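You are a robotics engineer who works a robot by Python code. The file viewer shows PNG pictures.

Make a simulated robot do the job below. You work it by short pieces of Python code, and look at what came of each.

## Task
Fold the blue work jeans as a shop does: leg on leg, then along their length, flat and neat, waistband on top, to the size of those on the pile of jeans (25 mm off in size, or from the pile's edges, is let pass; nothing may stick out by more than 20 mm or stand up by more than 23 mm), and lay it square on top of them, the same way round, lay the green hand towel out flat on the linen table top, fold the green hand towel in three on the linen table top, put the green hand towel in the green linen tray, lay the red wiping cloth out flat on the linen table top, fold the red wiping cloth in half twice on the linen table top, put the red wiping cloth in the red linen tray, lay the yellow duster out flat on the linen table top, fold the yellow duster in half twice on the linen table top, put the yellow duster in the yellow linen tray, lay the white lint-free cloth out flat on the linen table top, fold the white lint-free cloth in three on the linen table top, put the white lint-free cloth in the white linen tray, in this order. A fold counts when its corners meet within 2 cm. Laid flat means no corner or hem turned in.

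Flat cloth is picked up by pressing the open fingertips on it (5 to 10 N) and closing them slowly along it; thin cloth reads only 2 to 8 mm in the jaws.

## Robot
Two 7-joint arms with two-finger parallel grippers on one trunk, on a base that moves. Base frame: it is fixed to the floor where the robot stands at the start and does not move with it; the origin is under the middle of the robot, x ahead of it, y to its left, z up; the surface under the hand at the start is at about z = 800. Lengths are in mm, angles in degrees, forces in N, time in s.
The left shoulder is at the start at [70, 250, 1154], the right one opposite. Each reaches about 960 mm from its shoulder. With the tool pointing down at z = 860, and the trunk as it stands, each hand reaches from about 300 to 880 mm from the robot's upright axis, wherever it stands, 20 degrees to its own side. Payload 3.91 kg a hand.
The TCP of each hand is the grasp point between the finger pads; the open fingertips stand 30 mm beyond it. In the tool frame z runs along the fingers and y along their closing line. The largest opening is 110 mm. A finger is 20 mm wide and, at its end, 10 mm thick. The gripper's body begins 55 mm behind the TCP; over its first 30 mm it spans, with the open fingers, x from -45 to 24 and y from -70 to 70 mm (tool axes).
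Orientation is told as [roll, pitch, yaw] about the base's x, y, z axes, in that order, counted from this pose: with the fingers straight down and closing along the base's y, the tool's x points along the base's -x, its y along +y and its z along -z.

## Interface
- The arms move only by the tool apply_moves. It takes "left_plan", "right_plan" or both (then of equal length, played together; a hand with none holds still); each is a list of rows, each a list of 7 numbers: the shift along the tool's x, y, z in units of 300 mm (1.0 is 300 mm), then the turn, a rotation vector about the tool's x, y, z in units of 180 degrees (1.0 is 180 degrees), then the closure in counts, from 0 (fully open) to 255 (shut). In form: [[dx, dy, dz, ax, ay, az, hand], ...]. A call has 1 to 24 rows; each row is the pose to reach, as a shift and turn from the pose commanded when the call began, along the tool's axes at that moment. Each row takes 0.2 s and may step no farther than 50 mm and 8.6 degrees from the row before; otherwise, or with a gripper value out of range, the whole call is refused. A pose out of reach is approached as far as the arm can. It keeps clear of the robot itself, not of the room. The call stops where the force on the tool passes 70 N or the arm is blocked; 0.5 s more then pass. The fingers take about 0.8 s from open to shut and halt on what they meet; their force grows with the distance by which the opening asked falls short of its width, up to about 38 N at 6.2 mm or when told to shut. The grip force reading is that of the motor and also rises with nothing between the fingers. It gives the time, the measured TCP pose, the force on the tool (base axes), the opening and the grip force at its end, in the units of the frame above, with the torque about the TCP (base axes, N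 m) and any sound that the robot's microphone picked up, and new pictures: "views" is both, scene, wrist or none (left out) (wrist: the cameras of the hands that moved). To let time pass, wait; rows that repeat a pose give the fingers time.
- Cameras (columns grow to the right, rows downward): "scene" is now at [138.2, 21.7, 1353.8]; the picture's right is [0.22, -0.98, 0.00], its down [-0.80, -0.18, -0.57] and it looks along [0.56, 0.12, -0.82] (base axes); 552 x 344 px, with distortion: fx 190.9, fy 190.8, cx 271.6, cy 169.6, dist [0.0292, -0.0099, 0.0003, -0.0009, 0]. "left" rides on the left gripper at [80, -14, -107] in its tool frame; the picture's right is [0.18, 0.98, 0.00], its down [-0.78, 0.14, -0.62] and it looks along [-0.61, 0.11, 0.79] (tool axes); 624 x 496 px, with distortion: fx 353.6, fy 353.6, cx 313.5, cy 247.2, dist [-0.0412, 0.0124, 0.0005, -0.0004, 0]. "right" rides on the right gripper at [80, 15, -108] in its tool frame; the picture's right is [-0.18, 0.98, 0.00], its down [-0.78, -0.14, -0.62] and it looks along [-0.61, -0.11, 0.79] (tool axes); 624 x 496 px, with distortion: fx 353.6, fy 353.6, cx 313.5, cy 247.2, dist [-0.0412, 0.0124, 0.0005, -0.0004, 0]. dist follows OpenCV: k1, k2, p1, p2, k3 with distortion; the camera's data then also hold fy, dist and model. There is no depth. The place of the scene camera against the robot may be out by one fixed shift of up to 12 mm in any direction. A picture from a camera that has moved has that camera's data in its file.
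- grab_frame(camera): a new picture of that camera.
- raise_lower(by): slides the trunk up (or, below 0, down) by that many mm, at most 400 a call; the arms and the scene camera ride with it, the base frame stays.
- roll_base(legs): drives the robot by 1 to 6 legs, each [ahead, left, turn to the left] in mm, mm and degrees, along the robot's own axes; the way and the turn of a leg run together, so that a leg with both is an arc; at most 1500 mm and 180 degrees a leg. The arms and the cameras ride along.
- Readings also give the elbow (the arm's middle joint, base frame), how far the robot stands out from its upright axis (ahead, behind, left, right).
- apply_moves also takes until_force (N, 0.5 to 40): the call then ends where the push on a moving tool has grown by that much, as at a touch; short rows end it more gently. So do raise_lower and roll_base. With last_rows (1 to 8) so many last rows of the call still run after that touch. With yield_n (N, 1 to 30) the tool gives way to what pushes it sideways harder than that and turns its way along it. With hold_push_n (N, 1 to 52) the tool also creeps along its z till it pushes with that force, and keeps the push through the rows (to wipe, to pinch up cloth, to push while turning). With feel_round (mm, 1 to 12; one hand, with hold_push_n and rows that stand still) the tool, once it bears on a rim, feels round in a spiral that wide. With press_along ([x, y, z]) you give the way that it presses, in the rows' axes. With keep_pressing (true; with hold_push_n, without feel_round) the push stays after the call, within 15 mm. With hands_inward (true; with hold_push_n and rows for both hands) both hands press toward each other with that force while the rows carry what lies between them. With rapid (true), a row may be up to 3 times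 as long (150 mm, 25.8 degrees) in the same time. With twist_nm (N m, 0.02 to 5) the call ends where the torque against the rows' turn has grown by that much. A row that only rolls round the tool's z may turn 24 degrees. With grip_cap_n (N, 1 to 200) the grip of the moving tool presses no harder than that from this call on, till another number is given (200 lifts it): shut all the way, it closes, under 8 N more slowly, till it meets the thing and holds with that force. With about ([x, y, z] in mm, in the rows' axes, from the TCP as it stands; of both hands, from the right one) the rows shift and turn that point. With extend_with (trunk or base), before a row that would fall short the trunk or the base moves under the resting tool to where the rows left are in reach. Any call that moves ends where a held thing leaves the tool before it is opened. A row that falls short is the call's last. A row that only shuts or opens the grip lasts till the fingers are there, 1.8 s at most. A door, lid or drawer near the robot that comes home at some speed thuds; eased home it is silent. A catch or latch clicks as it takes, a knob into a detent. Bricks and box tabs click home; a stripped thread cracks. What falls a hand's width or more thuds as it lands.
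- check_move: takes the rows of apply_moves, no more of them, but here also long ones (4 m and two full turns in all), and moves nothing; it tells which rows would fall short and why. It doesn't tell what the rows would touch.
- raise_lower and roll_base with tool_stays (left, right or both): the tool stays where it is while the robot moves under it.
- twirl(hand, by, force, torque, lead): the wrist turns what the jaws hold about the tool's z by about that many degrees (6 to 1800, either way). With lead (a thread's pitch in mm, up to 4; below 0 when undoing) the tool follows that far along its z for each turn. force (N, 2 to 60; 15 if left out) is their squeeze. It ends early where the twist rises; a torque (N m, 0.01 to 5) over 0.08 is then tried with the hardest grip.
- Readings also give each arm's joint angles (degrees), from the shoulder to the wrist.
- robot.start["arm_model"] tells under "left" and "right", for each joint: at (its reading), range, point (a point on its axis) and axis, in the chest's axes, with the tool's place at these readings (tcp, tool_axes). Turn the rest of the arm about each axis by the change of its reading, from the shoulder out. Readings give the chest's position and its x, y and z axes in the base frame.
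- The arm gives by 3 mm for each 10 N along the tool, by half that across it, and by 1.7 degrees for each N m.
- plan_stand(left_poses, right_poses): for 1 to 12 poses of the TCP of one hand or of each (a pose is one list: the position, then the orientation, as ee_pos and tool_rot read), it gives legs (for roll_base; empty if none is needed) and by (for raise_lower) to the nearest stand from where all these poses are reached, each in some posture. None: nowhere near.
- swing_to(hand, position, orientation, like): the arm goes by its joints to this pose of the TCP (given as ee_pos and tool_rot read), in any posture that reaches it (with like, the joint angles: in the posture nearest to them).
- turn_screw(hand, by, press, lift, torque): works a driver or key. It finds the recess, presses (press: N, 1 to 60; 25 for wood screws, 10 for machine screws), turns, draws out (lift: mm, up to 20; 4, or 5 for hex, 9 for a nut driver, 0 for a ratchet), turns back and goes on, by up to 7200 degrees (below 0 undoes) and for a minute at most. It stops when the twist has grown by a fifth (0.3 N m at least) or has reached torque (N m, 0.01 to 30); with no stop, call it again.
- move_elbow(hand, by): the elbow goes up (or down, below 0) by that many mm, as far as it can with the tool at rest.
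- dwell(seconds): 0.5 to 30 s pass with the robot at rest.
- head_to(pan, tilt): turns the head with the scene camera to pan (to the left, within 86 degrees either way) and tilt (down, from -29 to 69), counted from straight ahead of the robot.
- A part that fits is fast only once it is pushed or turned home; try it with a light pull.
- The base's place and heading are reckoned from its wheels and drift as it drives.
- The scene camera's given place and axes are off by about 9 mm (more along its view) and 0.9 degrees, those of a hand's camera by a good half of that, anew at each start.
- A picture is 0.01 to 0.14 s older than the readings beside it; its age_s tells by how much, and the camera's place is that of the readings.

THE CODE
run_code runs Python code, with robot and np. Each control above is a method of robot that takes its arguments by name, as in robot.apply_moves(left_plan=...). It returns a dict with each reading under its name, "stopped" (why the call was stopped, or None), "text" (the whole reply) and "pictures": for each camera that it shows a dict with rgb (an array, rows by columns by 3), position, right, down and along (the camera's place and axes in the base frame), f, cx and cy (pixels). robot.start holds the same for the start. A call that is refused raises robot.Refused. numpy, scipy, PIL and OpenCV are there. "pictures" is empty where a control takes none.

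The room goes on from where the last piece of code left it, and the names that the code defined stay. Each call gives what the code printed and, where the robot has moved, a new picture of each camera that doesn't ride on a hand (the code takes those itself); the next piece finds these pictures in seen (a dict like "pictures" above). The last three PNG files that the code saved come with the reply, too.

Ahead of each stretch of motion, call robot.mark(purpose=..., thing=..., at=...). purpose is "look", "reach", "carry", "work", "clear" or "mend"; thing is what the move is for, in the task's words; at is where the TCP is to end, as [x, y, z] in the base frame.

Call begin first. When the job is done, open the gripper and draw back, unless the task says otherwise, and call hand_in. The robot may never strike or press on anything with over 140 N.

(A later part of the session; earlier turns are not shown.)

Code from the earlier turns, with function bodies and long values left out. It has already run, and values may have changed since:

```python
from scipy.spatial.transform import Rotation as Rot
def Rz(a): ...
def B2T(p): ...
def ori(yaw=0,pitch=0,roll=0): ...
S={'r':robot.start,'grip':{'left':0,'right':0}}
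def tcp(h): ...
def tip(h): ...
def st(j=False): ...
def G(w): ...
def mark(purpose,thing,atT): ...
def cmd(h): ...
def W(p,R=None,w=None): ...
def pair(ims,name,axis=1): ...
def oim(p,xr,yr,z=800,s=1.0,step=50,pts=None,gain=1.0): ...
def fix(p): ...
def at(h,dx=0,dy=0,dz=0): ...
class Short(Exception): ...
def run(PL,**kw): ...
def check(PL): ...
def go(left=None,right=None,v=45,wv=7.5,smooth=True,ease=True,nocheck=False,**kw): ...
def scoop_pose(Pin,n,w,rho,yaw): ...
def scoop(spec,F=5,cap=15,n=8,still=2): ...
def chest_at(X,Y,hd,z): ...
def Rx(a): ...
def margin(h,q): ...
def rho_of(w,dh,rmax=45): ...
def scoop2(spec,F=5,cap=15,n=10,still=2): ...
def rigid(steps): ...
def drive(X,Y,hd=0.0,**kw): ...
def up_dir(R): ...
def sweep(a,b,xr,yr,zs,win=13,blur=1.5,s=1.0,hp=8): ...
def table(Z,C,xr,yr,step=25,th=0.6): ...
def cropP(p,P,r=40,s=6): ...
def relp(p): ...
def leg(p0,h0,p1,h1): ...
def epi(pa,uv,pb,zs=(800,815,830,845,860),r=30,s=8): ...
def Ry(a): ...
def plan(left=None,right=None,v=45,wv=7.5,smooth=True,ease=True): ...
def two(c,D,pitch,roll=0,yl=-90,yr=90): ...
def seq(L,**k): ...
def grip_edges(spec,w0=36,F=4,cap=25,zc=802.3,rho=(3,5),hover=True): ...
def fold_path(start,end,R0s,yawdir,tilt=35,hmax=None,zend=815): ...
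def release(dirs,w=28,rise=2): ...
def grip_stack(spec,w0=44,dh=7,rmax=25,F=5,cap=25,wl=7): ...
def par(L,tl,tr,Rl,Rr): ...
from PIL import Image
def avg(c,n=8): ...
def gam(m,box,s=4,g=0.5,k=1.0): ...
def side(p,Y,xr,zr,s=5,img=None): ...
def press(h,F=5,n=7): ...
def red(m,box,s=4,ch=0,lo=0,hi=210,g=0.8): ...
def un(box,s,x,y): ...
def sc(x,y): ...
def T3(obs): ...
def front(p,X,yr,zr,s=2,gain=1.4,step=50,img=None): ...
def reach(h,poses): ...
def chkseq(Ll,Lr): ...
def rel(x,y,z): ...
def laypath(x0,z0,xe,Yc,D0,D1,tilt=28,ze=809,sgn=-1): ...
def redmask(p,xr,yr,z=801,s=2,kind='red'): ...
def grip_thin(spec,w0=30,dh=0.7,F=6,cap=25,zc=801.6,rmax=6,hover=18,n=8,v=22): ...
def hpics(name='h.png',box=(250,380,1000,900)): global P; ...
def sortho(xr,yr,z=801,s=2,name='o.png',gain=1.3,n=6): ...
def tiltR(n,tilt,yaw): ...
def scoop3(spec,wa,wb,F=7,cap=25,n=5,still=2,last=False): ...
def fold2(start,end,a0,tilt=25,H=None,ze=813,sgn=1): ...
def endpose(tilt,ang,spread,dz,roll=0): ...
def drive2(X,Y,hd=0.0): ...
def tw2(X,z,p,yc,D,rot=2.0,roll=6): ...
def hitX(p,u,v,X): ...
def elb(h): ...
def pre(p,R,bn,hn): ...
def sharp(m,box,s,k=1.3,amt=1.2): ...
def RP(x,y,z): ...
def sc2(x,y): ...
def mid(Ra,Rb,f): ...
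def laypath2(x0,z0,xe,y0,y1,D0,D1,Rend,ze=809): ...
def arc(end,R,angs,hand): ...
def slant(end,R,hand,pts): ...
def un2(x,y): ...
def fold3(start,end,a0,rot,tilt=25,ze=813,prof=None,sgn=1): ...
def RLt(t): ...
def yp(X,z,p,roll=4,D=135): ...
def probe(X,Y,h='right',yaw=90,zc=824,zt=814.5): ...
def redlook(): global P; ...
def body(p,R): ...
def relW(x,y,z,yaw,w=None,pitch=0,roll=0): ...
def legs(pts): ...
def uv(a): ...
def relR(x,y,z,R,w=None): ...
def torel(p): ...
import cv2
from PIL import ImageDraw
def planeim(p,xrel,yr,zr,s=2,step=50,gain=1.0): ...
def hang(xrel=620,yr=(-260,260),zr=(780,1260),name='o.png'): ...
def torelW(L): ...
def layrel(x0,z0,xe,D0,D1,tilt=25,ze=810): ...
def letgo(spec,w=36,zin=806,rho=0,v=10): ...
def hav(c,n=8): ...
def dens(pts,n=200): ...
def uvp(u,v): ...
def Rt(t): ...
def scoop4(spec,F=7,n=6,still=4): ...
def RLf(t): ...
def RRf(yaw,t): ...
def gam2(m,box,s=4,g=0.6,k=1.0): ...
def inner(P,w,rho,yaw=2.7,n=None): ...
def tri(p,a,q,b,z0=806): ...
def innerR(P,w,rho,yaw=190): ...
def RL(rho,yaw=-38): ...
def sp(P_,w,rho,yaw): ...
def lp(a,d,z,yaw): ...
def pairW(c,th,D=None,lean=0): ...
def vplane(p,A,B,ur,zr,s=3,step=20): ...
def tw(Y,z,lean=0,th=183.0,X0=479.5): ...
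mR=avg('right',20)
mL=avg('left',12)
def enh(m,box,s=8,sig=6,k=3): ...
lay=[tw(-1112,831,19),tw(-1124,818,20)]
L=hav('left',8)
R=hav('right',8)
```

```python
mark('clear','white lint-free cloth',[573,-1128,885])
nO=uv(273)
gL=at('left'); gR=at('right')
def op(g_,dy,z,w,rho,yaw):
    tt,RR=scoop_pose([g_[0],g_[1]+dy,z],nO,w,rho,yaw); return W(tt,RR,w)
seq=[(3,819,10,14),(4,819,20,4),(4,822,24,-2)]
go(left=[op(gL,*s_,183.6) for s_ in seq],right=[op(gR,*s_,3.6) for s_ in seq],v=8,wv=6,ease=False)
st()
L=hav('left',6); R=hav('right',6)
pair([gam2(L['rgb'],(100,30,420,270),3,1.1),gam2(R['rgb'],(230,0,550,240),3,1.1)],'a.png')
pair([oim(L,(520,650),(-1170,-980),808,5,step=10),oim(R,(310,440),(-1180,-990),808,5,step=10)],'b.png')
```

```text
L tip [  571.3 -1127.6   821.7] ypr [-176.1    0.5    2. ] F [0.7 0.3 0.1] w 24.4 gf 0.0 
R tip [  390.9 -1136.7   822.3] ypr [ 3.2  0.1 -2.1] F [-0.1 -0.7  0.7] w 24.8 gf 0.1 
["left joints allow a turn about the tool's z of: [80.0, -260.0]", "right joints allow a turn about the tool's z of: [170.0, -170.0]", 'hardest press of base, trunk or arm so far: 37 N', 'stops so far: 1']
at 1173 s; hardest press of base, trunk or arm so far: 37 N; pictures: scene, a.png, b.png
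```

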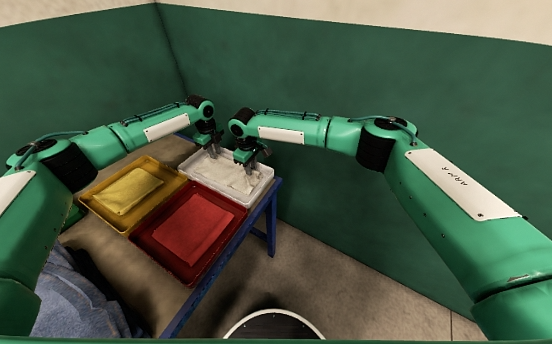

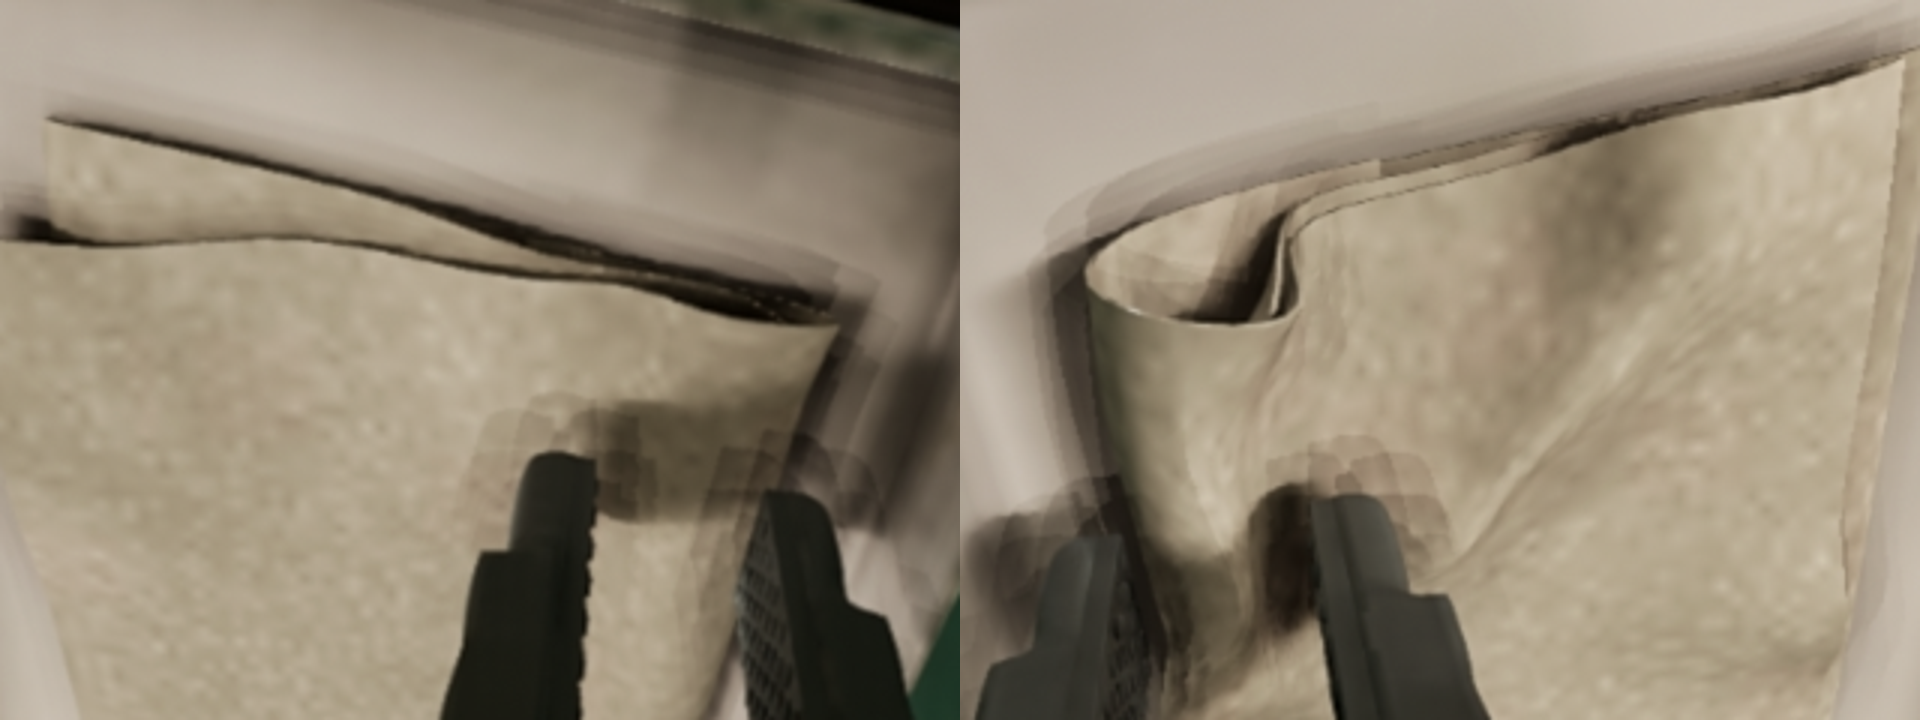

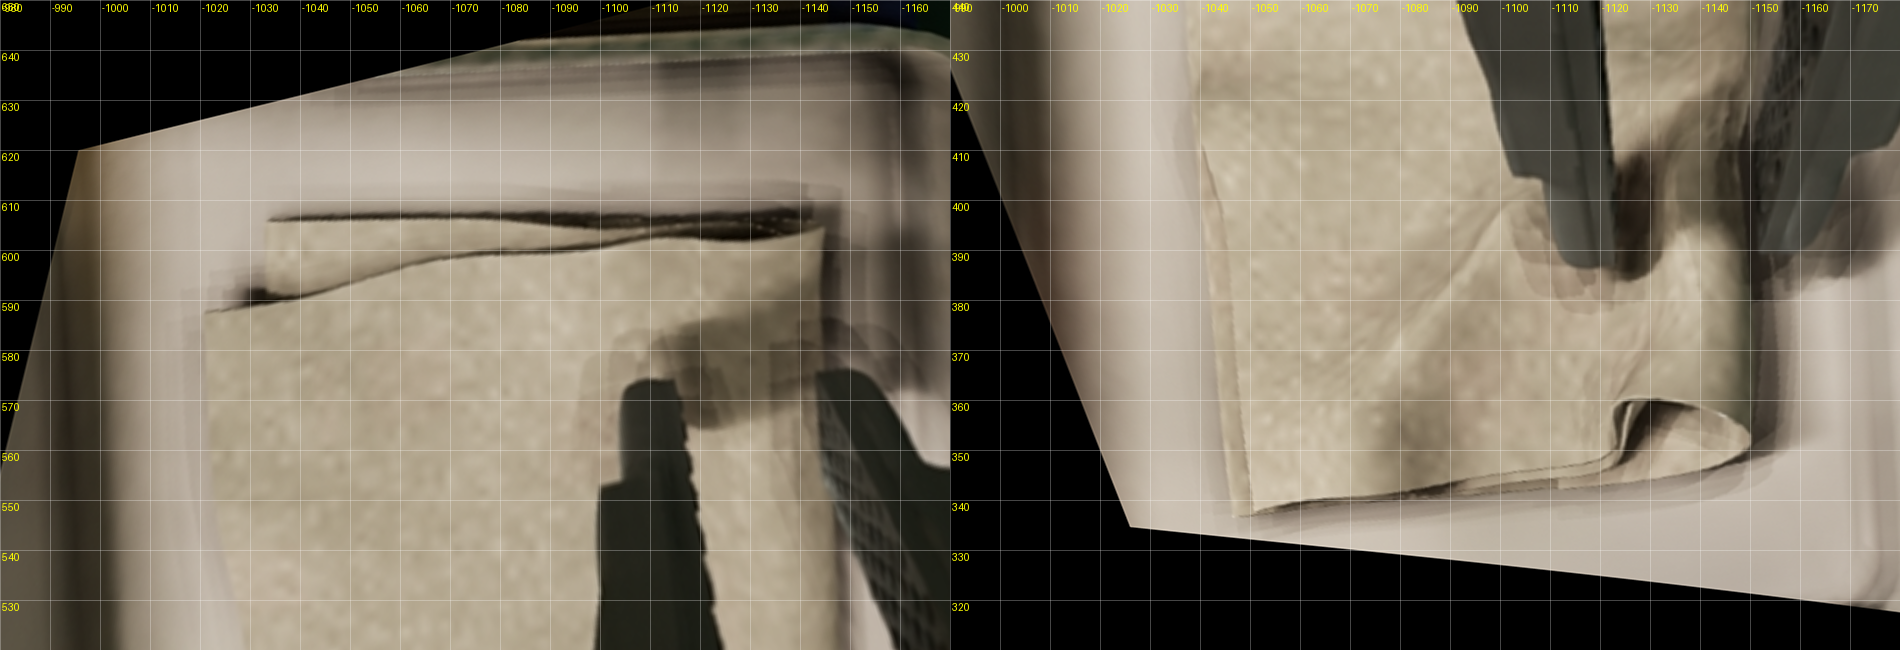

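```python
L3=L; R3=R
go(left=[W(at('left',0,0,22),ori(183.6),26),W([585,-1085,868],ori(183.6),40)],right=[W(at('right',0,0,22),ori(3.6),26),W([380,-1110,868],ori(3.6),40)],v=18)
st()
L=hav('left',10); R=hav('right',10)
pair([gam2(L['rgb'],(150,60,490,300),3,1.1),gam2(R['rgb'],(200,30,500,270),3,1.1)],'a.png')
pair([oim(L,(500,650),(-1170,-990),808,5,step=10),oim(R,(310,460),(-1180,-1000),808,5,step=10)],'b.png')
q=sortho((280,680),(-1220,-940),z=810,s=2.5,name='c.png',gain=0.8)
print(L3['position'],L['position'],R3['position'],R['position'])
```

```text
L tip [  585.8 -1086.    866.3] ypr [-1.767e+02 -3.000e-01  1.000e-01] F [ 0.4 -0.2  0.1] w 39.7 gf 0.0 
R tip [  381.8 -1110.    868.5] ypr [3.8 0.4 0.2] F [-0.   0.3 -0.1] w 42.6 gf 0.2 
["left joints allow a turn about the tool's z of: [80.0, -260.0]", "right joints allow a turn about the tool's z of: [160.0, -180.0]", 'hardest press of base, trunk or arm so far: 37 N', 'stops so far: 1']
[  652.9434883  -1097.08579845   960.37533161] [  670.58416371 -1058.72311921  1005.21845346] [  317.26186032 -1124.77929313   953.54835899] [  309.09048967 -1104.20443381  1000.88623287]
at 1175 s; hardest press of base, trunk or arm so far: 37 N; pictures: scene, a.png, b.png, c.png
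```

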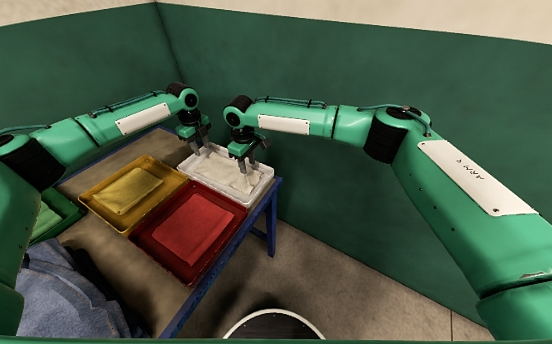

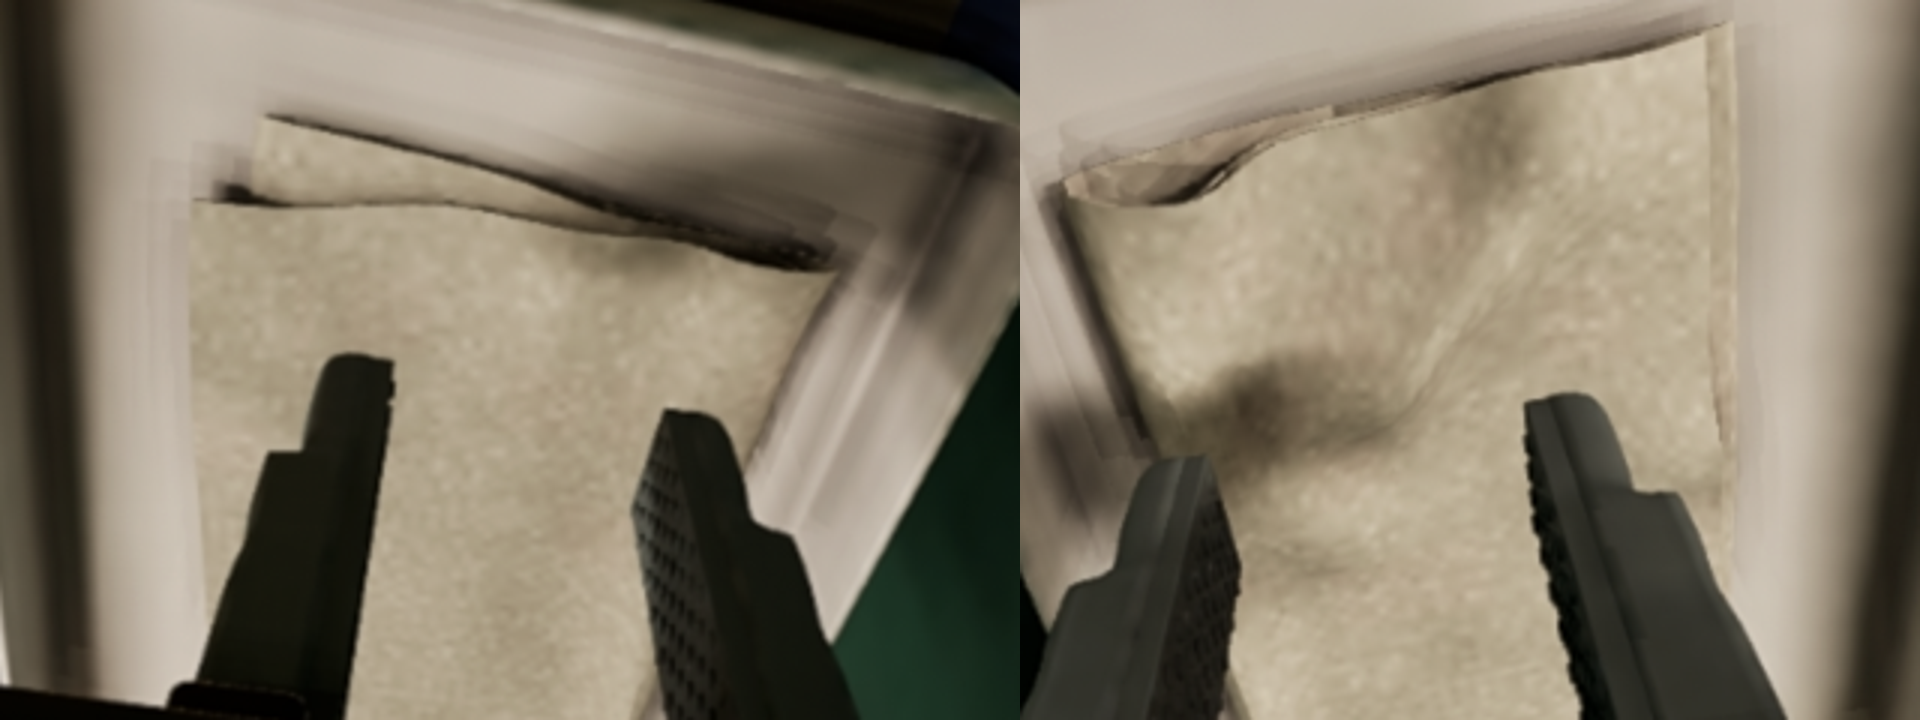

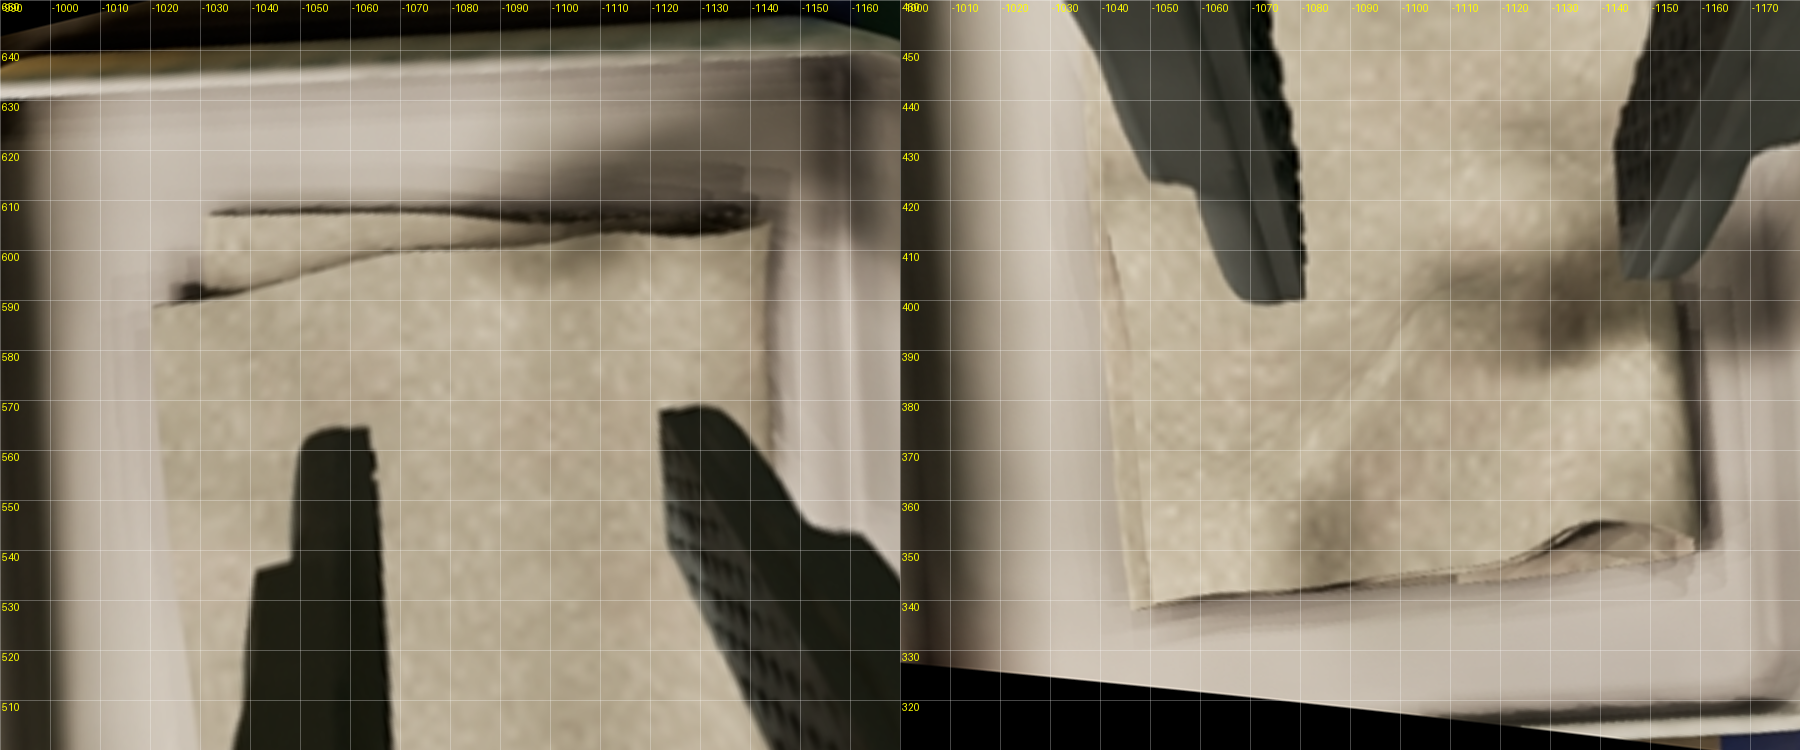

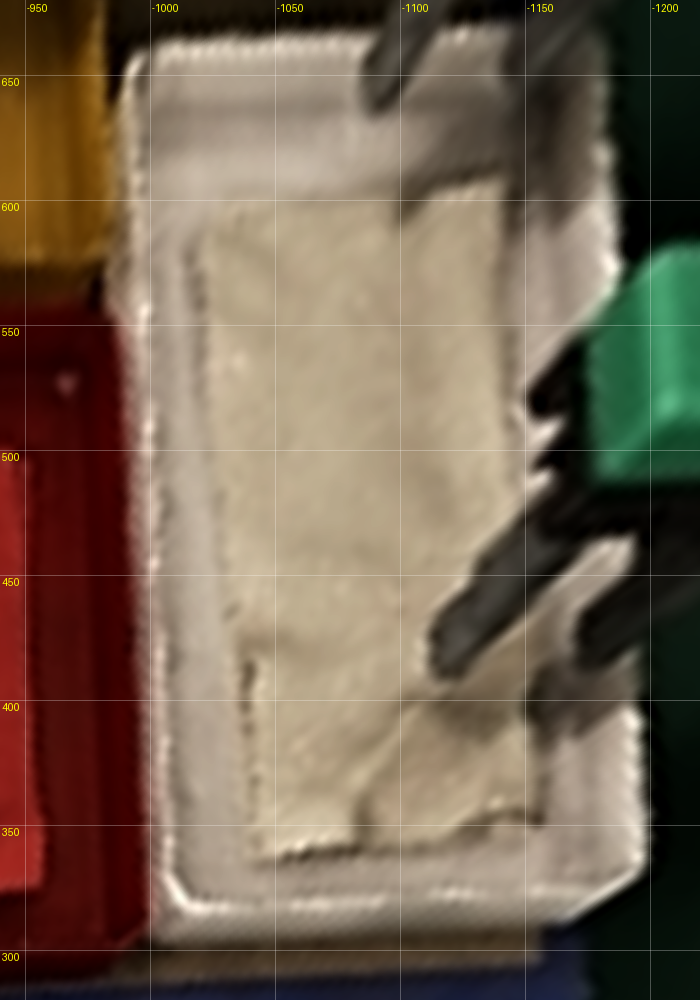

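```python
L['rgb']=avg('left',20).astype(np.uint8)
pair([oim(L3,(560,620),(-1070,-1005),808,12,step=5),oim(L,(560,620),(-1070,-1005),808,12,step=5)],'a.png')
```

```text
at 1175 s; hardest press of base, trunk or arm so far: 37 N; pictures: a.png
```

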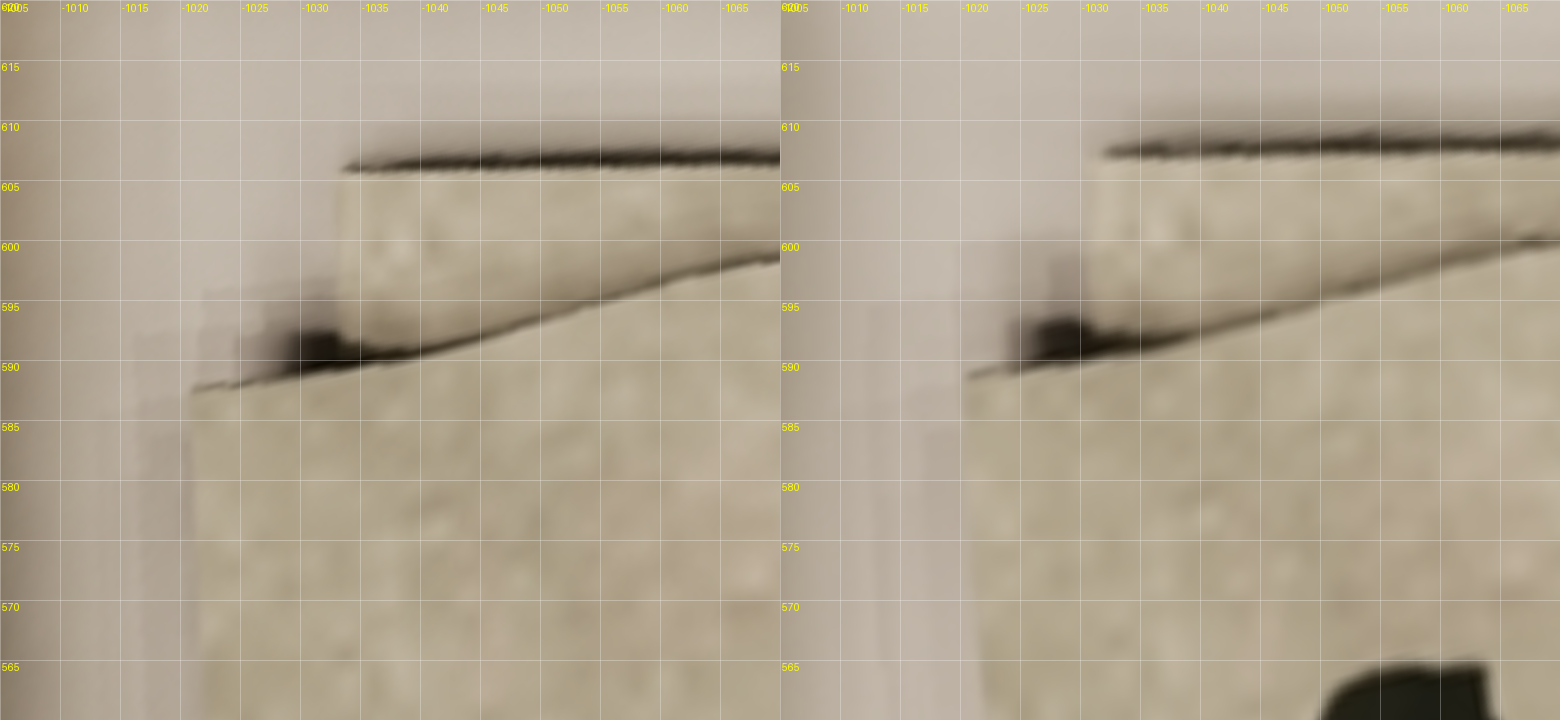

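```python
mark('mend','white lint-free cloth',[586,-1028,836])
nF=uv(166)
def f12(P_,w,rho=0.8,yaw=-104):
    tt,RR=scoop_pose(P_,uv(yaw+270),w,rho,yaw); return W(tt,RR,w)
go(left=[W([586,-1050,858],ori(-140),38),f12([603.5,-1032,835],36),f12([603.5,-1032,818],36)],v=20,wv=7)
st(); print(S['r']['left_torque'])
L=hav('left',10)
im=oim(L,(540,630),(-1075,-990),807,9,step=10)
d_=ImageDraw.Draw(im)
tp=tip('left'); Rt=tcp('left')[1]; wv_=S['r']['left_gripper_width']
for sg in (1,-1):
    pts=[tp+Rt[:,1]*sg*(wv_/2+a_)+Rt[:,0]*b2 for a_,b2 in ((0,10),(8,10),(8,-10),(0,-10),(0,10))]
    d_.line([((-990-p_[1])*9,(630-p_[0])*9) for p_ in pts],fill=(255,0,255),width=1)
pair([gam2(L['rgb'],(180,80,480,320),3,1.1),im],'a.png')
```

```text
L tip [  586.5 -1028.1   817.6] ypr [-1.038e+02 -1.000e-01  8.000e-01] F [-1.  -0.3  0.2] w 35.8 gf 0.0 
R tip [  381.5 -1110.    868.5] ypr [3.8 0.1 0.4] F [ 0.9 -0.4 -0.9] w 39.9 gf 0.1 
["left joints allow a turn about the tool's z of: [160.0, -180.0]", 'hardest press of base, trunk or arm so far: 37 N', 'stops so far: 1']
[-0.02, -0.01, 0.01]
at 1178 s; hardest press of base, trunk or arm so far: 37 N; pictures: scene, a.png
```

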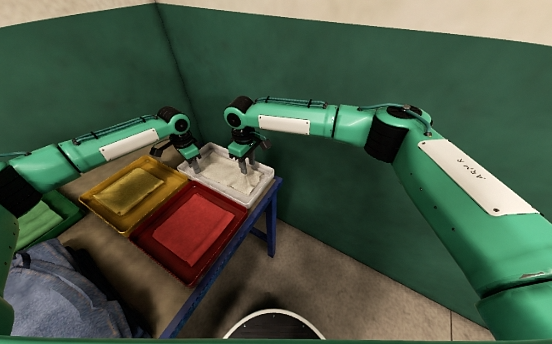

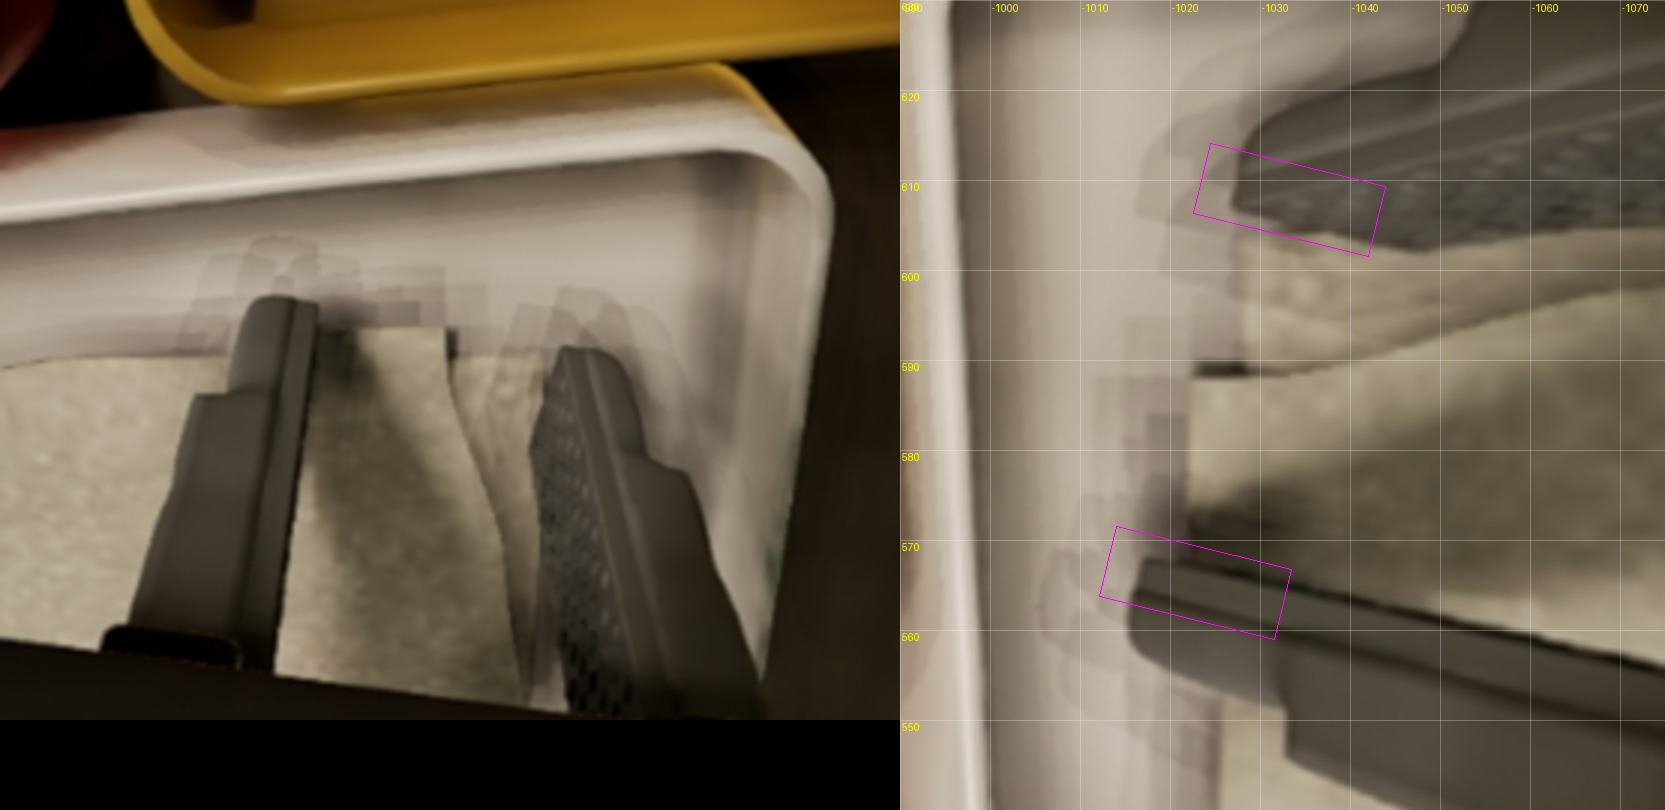

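```python
go(left=[f12([600.3,-1028,814],36),f12([600.3,-1028,806.5],36)],v=8)
p_,Rr=cmd('left'); r=run({'left':[(p_,Rr,S['grip']['left'])]*7},hold_push_n=5)
st(); tq=B2T(S['r']['left_torque']); F_=B2T(S['r']['left_force']); print(tq, 'cop offset xy', np.round([-tq[1]/F_[2]*1000,tq[0]/F_[2]*1000],1))
L=hav('left',10)
im=oim(L,(540,630),(-1075,-990),807,9,step=10)
pair([gam2(L['rgb'],(180,80,480,320),3,1.1),im],'a.png')
```

```text
L tip [  582.6 -1022.8   805.8] ypr [-103.8   -0.3    0.7] F [-1.5 -0.1  5.6] w 35.9 gf 0.2 
R tip [  380.9 -1109.1   868.7] ypr [3.8 0.1 0.4] F [-0.5 -0.5 -1.3] w 39.9 gf 0.0 
["left joints allow a turn about the tool's z of: [160.0, -180.0]", 'hardest press of base, trunk or arm so far: 37 N', 'stops so far: 1']
[-0.01064374  0.15487644  0.01      ] cop offset xy [-27.7  -1.9]
at 1180 s; hardest press of base, trunk or arm so far: 37 N; pictures: scene, a.png
```

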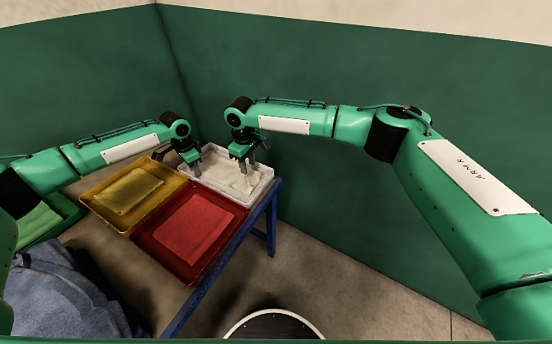

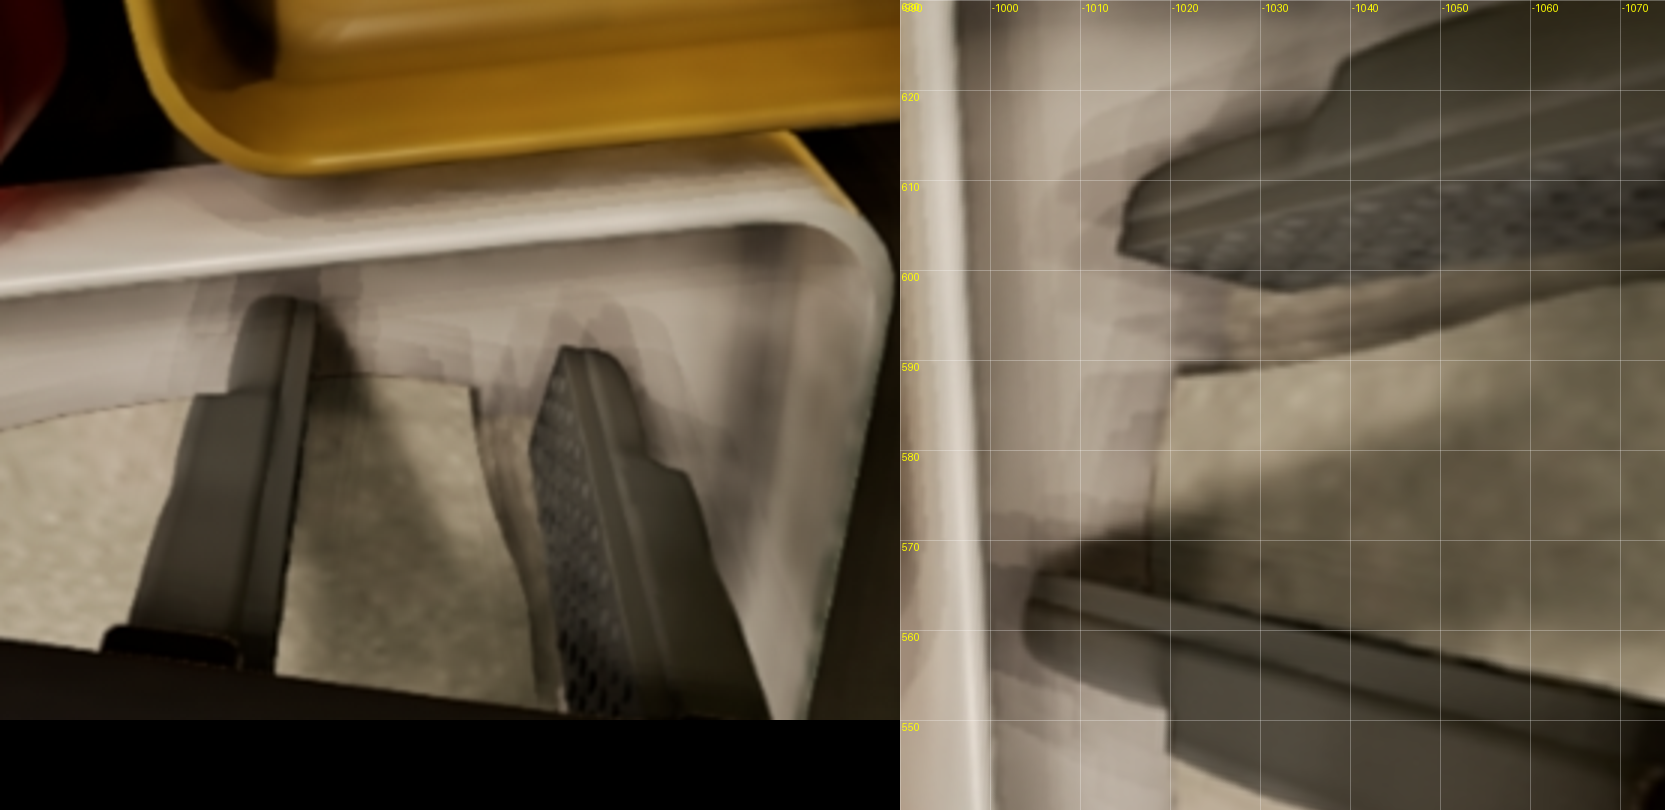

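```python
axF=np.cross([0,0,1.],np.r_[nF[:2],0])
def cop(h='left'):
    tq=B2T(S['r'][h+'_torque']); F_=B2T(S['r'][h+'_force'])
    return np.round([(-tq[1]*1000-30*F_[0])/F_[2],(tq[0]*1000-30*F_[1])/F_[2]],1),np.round(F_,1)
tp=at('left'); Rr=cmd('left')[1]
R2=Rot.from_rotvec(axF*np.radians(-1.1)).as_matrix()@Rr
r=run({'left':[(tp-30*R2[:,2],R2,S['grip']['left'])]*4},hold_push_n=5)
st(); print(cop())
```

```text
L tip [  582.5 -1023.1   805.8] ypr [-1.038e+02  1.000e-01 -1.000e-01] F [ 0.6 -0.1  4.3] w 35.7 gf 0.0 
R tip [  381.  -1109.2   868.6] ypr [3.8 0.1 0.4] F [-0.8  0.5  0. ] w 39.9 gf 0.1 
["left joints allow a turn about the tool's z of: [160.0, -180.0]", 'hardest press of base, trunk or arm so far: 37 N', 'stops so far: 1']
(array([-4.6, -1.5]), array([ 0.6, -0.1,  4.3]))
at 1181 s; hardest press of base, trunk or arm so far: 37 N; pictures: scene
```

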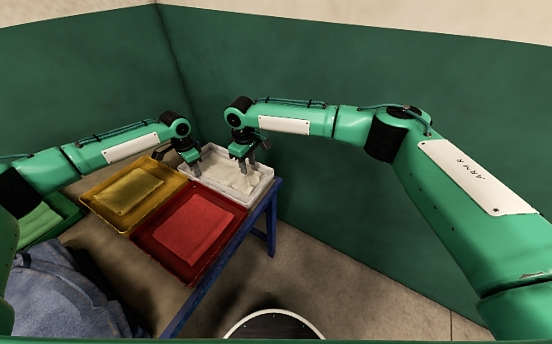

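```python
tp=at('left'); Rr=cmd('left')[1]; F1=tp-np.r_[nF[:2],0]*35.8/2
PL={'left':[]}
for w_,dyaw in ((32.5,1),(29,2),(26,3),(26,3)):
    R2=Rz(dyaw)@Rr; tt=F1+np.r_[uv(166+dyaw)[:2],0]*w_/2
    PL['left'].append((tt-30*R2[:,2],R2,G(w_)))
r=run(PL,hold_push_n=5)
st(); print(cop())
L=hav('left',10)
im=oim(L,(540,630),(-1075,-990),807,9,step=10)
pair([gam2(L['rgb'],(180,80,480,320),3,1.1),im],'a.png')
```

```text
L tip [  587.4 -1024.4   805.9] ypr [-1.009e+02  1.000e-01 -2.000e-01] F [0.7 0.6 4.1] w 24.7 gf 0.4 
R tip [  381.1 -1109.2   868.6] ypr [3.8 0.1 0.4] F [-0.6  0.3 -0.5] w 39.9 gf 0.1 
["left joints allow a turn about the tool's z of: [160.0, -180.0]", 'hardest press of base, trunk or arm so far: 37 N', 'stops so far: 1']
(array([ 11.1, -22.3]), array([0.7, 0.6, 4.1]))
at 1183 s; hardest press of base, trunk or arm so far: 37 N; pictures: scene, a.png
```

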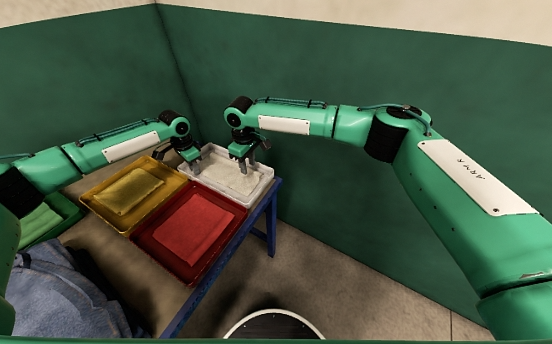

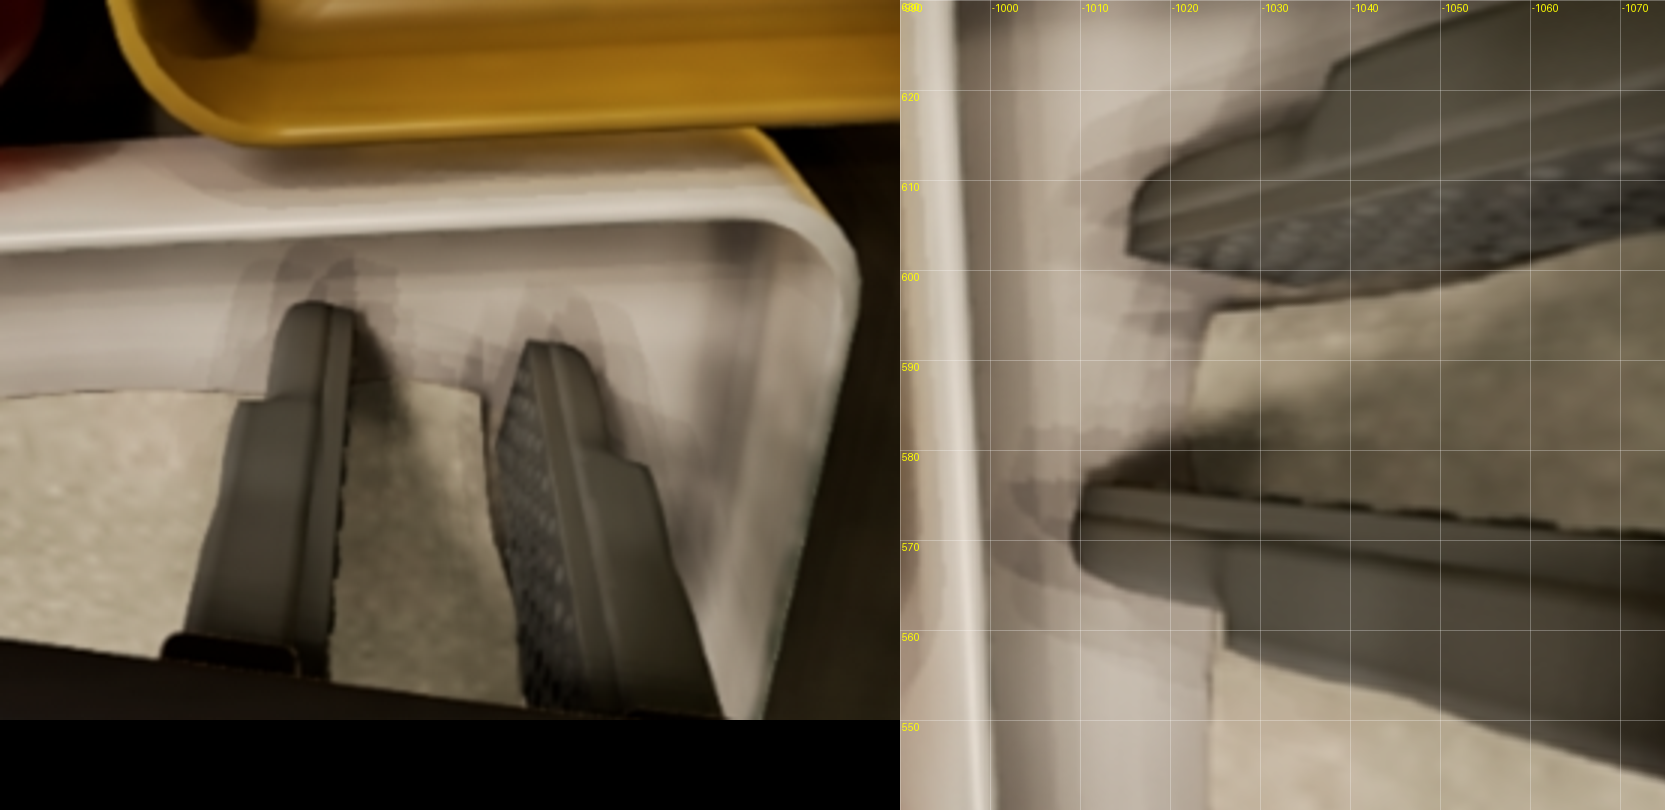

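```python
mark('clear','white lint-free cloth',[590,-1045,895])
Rr=cmd('left')[1]
go(left=[W(at('left',0,0,14),Rr),W([592,-1050,862],Rr,50)],v=16)
st()
L=hav('left',14); R=hav('right',10)
pair([gam2(L['rgb'],(160,80,480,320),3,1.1),oim(L,(530,630),(-1095,-995),807,8,step=10)],'a.png')
pair([gam2(R['rgb'],(200,30,500,270),3,1.1),oim(R,(310,460),(-1180,-1000),808,5,step=10)],'b.png')
q=sortho((280,680),(-1220,-940),z=810,s=2.5,name='c.png',gain=0.8)
```

```text
L tip [  592.9 -1050.2   860.1] ypr [-100.9    0.2   -0.3] F [-0.  -0.2  0.2] w 49.9 gf 0.0 
R tip [  381.2 -1109.2   868.5] ypr [3.8 0.1 0.4] F [-1.1 -0.6  0.3] w 39.9 gf 0.0 
["left joints allow a turn about the tool's z of: [160.0, -180.0]", 'hardest press of base, trunk or arm so far: 37 N', 'stops so far: 1']
at 1185 s; hardest press of base, trunk or arm so far: 37 N; pictures: scene, a.png, b.png, c.png
```

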